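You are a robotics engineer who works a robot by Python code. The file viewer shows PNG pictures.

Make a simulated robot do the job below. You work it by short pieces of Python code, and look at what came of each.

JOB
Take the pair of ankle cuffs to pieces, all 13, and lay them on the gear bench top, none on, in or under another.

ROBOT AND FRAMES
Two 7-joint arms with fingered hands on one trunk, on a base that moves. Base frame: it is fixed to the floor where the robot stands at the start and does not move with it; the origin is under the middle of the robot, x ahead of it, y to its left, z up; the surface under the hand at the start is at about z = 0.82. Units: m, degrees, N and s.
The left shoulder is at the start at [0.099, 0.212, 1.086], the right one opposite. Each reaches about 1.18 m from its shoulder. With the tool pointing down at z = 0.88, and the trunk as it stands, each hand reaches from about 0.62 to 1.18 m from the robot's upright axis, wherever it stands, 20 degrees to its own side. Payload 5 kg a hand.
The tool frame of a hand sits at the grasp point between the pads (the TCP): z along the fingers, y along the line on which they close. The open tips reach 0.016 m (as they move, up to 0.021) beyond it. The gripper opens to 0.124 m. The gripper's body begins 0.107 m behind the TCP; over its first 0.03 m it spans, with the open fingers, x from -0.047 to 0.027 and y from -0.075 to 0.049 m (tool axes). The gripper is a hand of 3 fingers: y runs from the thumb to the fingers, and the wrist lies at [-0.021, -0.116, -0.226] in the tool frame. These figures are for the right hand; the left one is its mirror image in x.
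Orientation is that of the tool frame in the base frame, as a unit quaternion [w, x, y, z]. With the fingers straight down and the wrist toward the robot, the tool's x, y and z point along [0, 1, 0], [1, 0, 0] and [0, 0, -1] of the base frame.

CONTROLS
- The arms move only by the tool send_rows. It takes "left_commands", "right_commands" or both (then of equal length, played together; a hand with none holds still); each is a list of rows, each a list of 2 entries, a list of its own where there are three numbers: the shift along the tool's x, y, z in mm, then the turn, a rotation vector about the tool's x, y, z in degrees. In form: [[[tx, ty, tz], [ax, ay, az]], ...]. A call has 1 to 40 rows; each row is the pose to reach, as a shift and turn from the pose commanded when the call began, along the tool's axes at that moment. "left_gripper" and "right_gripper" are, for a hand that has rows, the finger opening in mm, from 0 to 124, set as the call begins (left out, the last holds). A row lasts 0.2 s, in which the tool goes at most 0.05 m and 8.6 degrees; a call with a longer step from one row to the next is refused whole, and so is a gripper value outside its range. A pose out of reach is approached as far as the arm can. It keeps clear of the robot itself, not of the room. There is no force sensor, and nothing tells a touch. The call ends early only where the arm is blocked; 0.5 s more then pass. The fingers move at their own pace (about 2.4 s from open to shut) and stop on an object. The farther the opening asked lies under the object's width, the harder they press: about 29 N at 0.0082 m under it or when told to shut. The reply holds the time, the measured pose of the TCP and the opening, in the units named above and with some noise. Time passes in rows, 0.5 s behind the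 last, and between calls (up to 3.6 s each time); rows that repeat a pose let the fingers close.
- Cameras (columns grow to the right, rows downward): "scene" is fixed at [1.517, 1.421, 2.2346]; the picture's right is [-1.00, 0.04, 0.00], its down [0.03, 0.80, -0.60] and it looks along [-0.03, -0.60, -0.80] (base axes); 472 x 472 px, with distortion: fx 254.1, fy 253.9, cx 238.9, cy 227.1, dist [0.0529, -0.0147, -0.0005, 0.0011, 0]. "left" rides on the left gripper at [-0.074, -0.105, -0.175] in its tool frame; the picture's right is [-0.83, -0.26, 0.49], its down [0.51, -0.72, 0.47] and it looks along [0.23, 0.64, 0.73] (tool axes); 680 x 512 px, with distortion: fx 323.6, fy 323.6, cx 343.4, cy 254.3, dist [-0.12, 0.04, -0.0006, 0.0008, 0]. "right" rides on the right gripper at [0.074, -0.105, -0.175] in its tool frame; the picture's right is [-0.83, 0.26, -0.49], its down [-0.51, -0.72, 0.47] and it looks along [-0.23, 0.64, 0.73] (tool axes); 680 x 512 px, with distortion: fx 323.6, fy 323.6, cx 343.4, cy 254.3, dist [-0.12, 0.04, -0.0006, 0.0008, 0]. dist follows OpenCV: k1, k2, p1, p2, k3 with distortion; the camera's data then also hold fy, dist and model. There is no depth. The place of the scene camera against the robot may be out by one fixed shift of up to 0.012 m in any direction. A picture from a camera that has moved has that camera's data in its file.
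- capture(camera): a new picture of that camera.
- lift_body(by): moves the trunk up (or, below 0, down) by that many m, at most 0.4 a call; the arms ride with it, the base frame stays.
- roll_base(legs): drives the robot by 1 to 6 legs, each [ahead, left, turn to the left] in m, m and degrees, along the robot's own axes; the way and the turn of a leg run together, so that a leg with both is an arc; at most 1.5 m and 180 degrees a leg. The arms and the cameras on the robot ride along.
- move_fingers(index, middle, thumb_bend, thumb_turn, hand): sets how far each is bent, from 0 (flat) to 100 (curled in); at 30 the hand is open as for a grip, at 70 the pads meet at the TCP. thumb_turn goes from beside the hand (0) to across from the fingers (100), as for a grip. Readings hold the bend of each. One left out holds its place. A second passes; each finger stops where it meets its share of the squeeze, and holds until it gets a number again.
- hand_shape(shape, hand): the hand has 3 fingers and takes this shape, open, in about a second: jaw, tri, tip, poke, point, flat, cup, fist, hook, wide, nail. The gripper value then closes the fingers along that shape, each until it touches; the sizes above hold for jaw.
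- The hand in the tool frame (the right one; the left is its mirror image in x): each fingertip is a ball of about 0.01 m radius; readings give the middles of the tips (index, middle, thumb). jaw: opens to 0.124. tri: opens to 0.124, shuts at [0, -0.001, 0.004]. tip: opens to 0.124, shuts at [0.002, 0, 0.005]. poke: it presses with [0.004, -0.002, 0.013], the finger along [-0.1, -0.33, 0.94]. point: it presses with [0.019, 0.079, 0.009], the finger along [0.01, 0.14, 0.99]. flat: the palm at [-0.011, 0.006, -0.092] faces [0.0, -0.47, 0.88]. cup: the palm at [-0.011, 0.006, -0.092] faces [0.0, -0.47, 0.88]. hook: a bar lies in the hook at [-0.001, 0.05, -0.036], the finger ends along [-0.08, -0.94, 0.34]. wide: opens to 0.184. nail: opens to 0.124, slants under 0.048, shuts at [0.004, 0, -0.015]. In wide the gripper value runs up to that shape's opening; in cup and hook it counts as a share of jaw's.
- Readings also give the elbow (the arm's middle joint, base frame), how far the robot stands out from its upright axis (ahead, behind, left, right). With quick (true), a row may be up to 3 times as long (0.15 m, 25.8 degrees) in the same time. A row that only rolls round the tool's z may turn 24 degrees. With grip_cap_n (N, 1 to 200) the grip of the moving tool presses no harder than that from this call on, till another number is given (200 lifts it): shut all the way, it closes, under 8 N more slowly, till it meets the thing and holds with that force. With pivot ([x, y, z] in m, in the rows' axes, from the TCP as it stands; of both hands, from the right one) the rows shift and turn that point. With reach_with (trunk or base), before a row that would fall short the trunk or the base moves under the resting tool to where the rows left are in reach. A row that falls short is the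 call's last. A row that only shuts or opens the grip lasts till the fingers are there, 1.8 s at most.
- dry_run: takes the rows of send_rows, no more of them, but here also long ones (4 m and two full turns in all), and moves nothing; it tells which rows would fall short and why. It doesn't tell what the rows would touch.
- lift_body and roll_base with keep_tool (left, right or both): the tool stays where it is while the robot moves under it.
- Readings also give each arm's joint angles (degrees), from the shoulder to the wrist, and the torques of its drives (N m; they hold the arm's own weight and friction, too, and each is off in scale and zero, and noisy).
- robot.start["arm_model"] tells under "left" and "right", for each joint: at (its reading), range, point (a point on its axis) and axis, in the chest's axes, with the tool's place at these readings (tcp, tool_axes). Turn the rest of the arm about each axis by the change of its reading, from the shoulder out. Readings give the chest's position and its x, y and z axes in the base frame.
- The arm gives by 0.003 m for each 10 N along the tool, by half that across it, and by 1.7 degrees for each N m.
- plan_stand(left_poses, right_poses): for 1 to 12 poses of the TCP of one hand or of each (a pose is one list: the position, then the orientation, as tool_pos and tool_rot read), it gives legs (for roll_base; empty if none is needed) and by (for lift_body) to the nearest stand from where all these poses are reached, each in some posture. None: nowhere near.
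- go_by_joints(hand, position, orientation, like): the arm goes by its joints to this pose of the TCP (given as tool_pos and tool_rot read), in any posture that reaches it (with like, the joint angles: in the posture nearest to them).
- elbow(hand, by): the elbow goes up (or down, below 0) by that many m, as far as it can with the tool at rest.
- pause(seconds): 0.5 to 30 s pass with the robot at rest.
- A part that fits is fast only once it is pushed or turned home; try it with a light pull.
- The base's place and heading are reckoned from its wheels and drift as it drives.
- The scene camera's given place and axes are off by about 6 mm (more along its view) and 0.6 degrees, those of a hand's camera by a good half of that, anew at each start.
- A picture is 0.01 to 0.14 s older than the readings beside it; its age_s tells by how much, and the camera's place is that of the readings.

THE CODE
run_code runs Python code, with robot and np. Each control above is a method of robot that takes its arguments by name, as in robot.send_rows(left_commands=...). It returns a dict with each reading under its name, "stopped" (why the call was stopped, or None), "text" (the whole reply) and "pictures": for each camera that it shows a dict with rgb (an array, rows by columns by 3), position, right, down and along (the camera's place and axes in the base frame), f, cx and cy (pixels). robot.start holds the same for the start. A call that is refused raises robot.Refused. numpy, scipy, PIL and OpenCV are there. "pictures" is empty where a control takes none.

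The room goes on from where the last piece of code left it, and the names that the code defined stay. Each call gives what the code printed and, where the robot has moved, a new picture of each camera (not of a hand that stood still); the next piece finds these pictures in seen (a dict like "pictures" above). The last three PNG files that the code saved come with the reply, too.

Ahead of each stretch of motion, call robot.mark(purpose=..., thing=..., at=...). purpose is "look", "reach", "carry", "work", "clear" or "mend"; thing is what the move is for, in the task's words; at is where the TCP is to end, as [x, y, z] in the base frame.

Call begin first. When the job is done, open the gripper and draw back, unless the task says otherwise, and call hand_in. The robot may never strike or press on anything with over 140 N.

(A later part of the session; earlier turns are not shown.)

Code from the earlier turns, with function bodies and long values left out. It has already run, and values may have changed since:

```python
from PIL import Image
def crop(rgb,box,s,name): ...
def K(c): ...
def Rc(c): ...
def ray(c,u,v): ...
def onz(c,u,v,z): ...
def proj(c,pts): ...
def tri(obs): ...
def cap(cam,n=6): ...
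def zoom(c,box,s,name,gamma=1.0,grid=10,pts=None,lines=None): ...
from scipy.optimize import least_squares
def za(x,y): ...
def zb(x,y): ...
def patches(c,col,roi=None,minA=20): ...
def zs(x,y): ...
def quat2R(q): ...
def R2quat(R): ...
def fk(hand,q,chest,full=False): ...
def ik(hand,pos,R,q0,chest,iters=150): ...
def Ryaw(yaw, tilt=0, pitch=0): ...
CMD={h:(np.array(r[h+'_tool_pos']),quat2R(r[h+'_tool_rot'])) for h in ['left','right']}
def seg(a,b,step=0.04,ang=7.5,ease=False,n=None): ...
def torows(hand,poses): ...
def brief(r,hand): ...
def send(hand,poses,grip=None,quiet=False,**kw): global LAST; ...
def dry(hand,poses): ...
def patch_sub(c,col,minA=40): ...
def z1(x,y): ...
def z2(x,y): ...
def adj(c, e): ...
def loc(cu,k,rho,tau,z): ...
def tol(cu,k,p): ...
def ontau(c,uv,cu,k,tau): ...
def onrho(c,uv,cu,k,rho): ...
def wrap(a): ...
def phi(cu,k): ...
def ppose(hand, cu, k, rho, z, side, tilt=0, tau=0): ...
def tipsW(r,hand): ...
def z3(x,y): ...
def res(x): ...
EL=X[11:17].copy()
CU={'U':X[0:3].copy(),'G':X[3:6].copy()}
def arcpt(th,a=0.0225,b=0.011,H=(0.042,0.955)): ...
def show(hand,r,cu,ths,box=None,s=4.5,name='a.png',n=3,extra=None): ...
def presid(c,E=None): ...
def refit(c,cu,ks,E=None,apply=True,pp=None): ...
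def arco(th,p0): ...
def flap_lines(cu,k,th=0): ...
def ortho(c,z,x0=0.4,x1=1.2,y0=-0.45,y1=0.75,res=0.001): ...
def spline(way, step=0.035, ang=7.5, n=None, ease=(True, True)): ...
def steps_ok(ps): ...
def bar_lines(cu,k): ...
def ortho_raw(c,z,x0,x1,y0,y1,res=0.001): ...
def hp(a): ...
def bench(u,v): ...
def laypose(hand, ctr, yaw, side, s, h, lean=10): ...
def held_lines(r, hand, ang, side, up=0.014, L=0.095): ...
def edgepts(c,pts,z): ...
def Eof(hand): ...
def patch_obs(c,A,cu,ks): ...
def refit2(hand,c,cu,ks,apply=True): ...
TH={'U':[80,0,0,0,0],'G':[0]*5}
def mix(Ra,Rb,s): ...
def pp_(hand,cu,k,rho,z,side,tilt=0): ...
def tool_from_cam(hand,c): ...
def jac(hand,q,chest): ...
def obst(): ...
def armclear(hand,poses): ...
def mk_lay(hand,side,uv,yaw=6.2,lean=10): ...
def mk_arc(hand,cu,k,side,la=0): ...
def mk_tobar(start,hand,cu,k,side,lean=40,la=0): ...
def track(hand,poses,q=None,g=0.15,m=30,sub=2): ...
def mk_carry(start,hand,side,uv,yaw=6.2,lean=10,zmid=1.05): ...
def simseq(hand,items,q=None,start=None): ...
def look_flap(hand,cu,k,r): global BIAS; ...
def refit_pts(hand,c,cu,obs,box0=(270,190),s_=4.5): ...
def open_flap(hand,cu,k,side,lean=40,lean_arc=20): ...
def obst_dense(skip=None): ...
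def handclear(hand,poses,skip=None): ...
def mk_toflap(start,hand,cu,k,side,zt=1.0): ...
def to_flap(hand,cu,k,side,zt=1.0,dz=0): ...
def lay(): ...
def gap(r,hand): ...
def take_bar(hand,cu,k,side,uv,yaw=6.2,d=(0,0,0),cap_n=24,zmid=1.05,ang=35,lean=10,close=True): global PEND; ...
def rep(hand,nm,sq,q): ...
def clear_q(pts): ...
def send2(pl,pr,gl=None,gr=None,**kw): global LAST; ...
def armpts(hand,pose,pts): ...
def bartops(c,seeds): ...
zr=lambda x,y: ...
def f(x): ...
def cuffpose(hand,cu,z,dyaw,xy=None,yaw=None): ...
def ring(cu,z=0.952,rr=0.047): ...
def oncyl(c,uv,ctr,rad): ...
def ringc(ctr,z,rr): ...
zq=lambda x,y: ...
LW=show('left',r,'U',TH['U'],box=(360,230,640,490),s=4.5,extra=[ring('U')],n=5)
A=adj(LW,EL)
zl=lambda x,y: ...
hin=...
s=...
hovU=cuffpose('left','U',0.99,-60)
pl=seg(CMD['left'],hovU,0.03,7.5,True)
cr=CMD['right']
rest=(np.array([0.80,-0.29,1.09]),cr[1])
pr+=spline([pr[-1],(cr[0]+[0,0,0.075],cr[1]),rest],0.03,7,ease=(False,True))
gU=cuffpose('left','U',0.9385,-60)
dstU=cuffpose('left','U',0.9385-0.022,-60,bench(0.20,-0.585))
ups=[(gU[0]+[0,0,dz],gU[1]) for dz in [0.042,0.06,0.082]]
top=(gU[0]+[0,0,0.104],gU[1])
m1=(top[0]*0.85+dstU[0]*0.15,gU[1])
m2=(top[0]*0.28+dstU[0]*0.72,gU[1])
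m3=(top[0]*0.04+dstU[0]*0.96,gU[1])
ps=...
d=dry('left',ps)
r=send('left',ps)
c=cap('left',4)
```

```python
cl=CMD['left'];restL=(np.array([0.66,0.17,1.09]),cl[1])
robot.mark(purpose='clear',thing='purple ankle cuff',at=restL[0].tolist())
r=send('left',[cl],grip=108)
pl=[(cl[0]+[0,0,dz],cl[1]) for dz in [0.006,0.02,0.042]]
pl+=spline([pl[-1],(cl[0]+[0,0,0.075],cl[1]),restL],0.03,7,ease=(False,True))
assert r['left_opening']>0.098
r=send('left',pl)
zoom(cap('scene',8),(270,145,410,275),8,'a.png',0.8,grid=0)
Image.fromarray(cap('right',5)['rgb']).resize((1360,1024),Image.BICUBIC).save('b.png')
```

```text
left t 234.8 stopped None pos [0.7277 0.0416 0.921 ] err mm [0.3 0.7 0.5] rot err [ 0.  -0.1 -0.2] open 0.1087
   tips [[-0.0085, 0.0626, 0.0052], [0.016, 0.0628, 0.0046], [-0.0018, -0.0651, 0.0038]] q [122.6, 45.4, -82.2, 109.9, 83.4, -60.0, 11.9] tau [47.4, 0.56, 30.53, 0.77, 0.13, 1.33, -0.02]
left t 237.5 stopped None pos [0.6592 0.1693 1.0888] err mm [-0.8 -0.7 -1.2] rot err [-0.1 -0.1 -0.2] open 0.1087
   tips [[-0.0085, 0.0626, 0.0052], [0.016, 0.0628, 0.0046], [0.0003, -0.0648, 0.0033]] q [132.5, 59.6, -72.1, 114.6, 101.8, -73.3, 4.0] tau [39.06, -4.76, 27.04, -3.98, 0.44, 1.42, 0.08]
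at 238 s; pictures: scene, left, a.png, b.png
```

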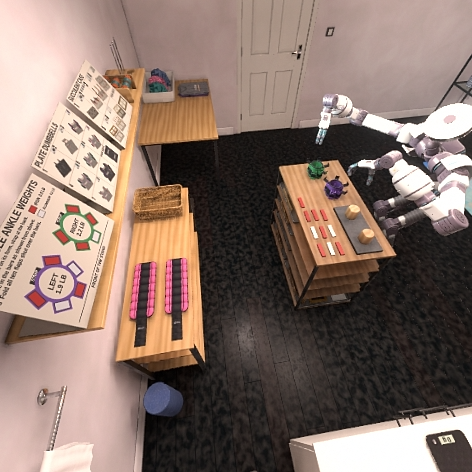

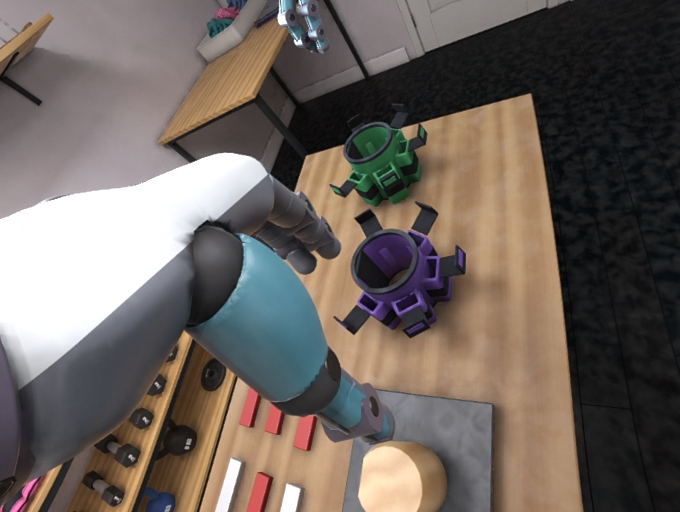

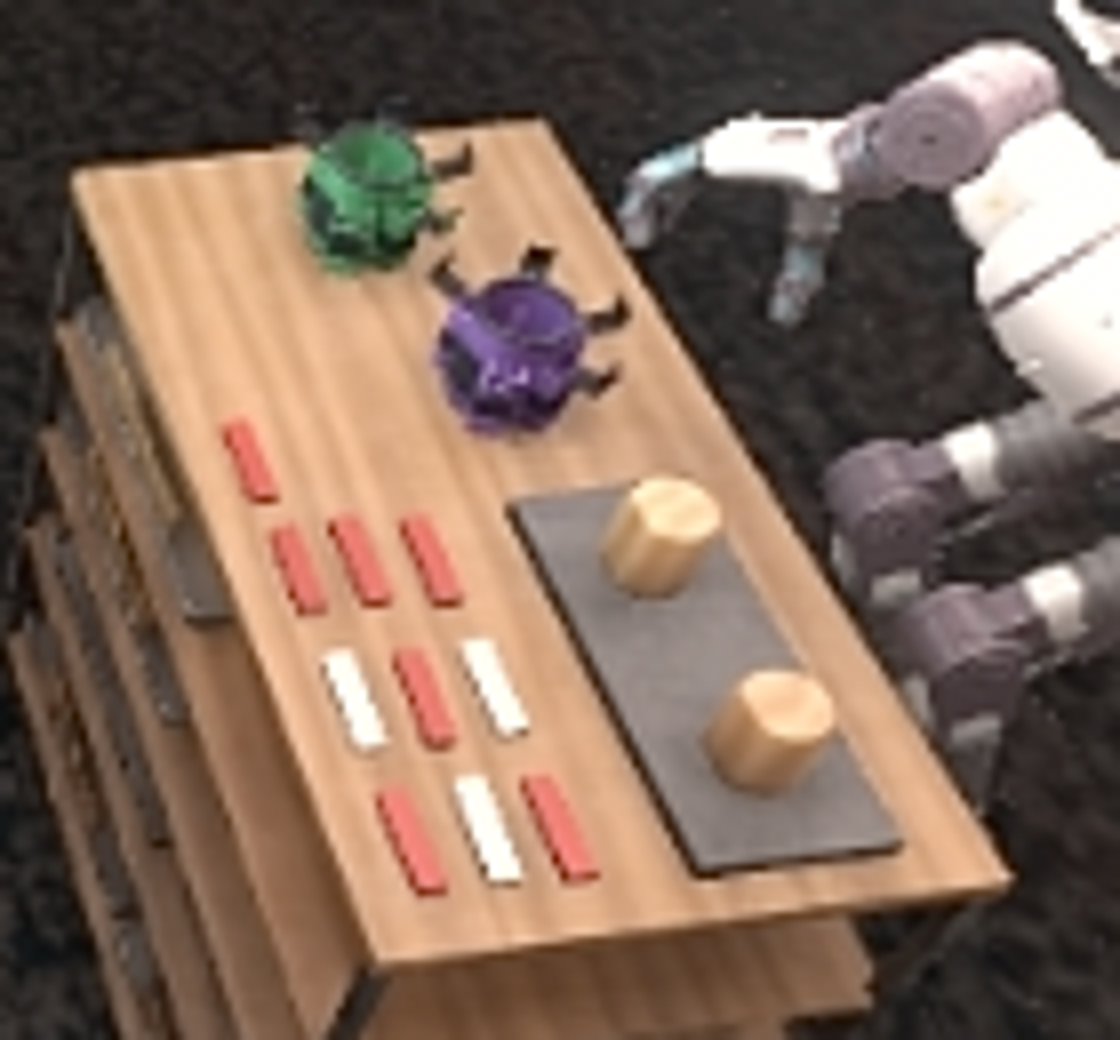

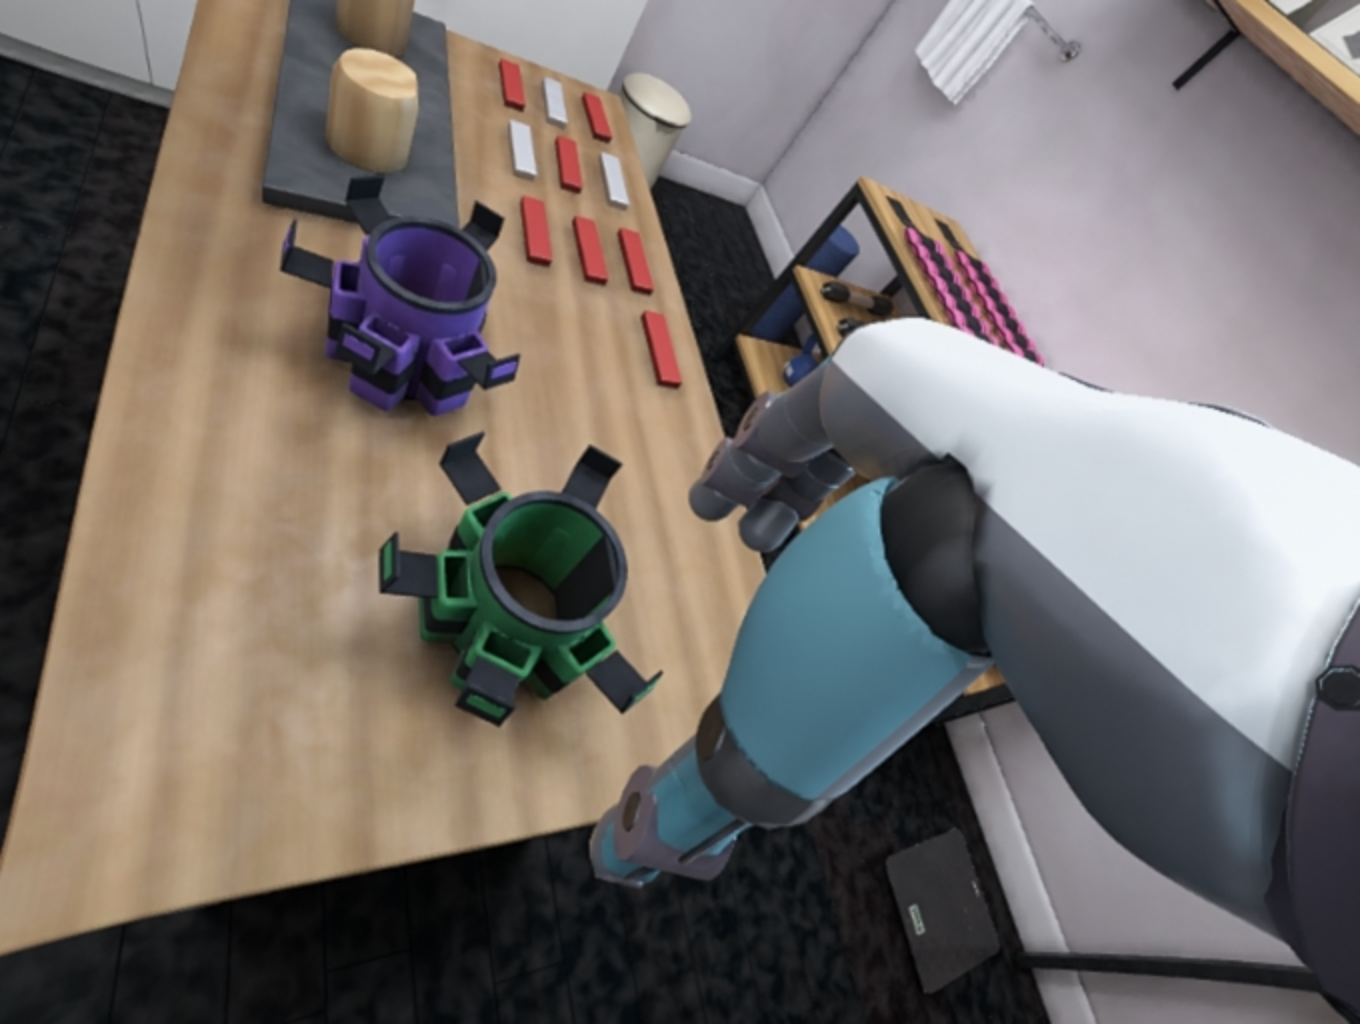

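Request:
hand_in()

```text
Handed in.
```

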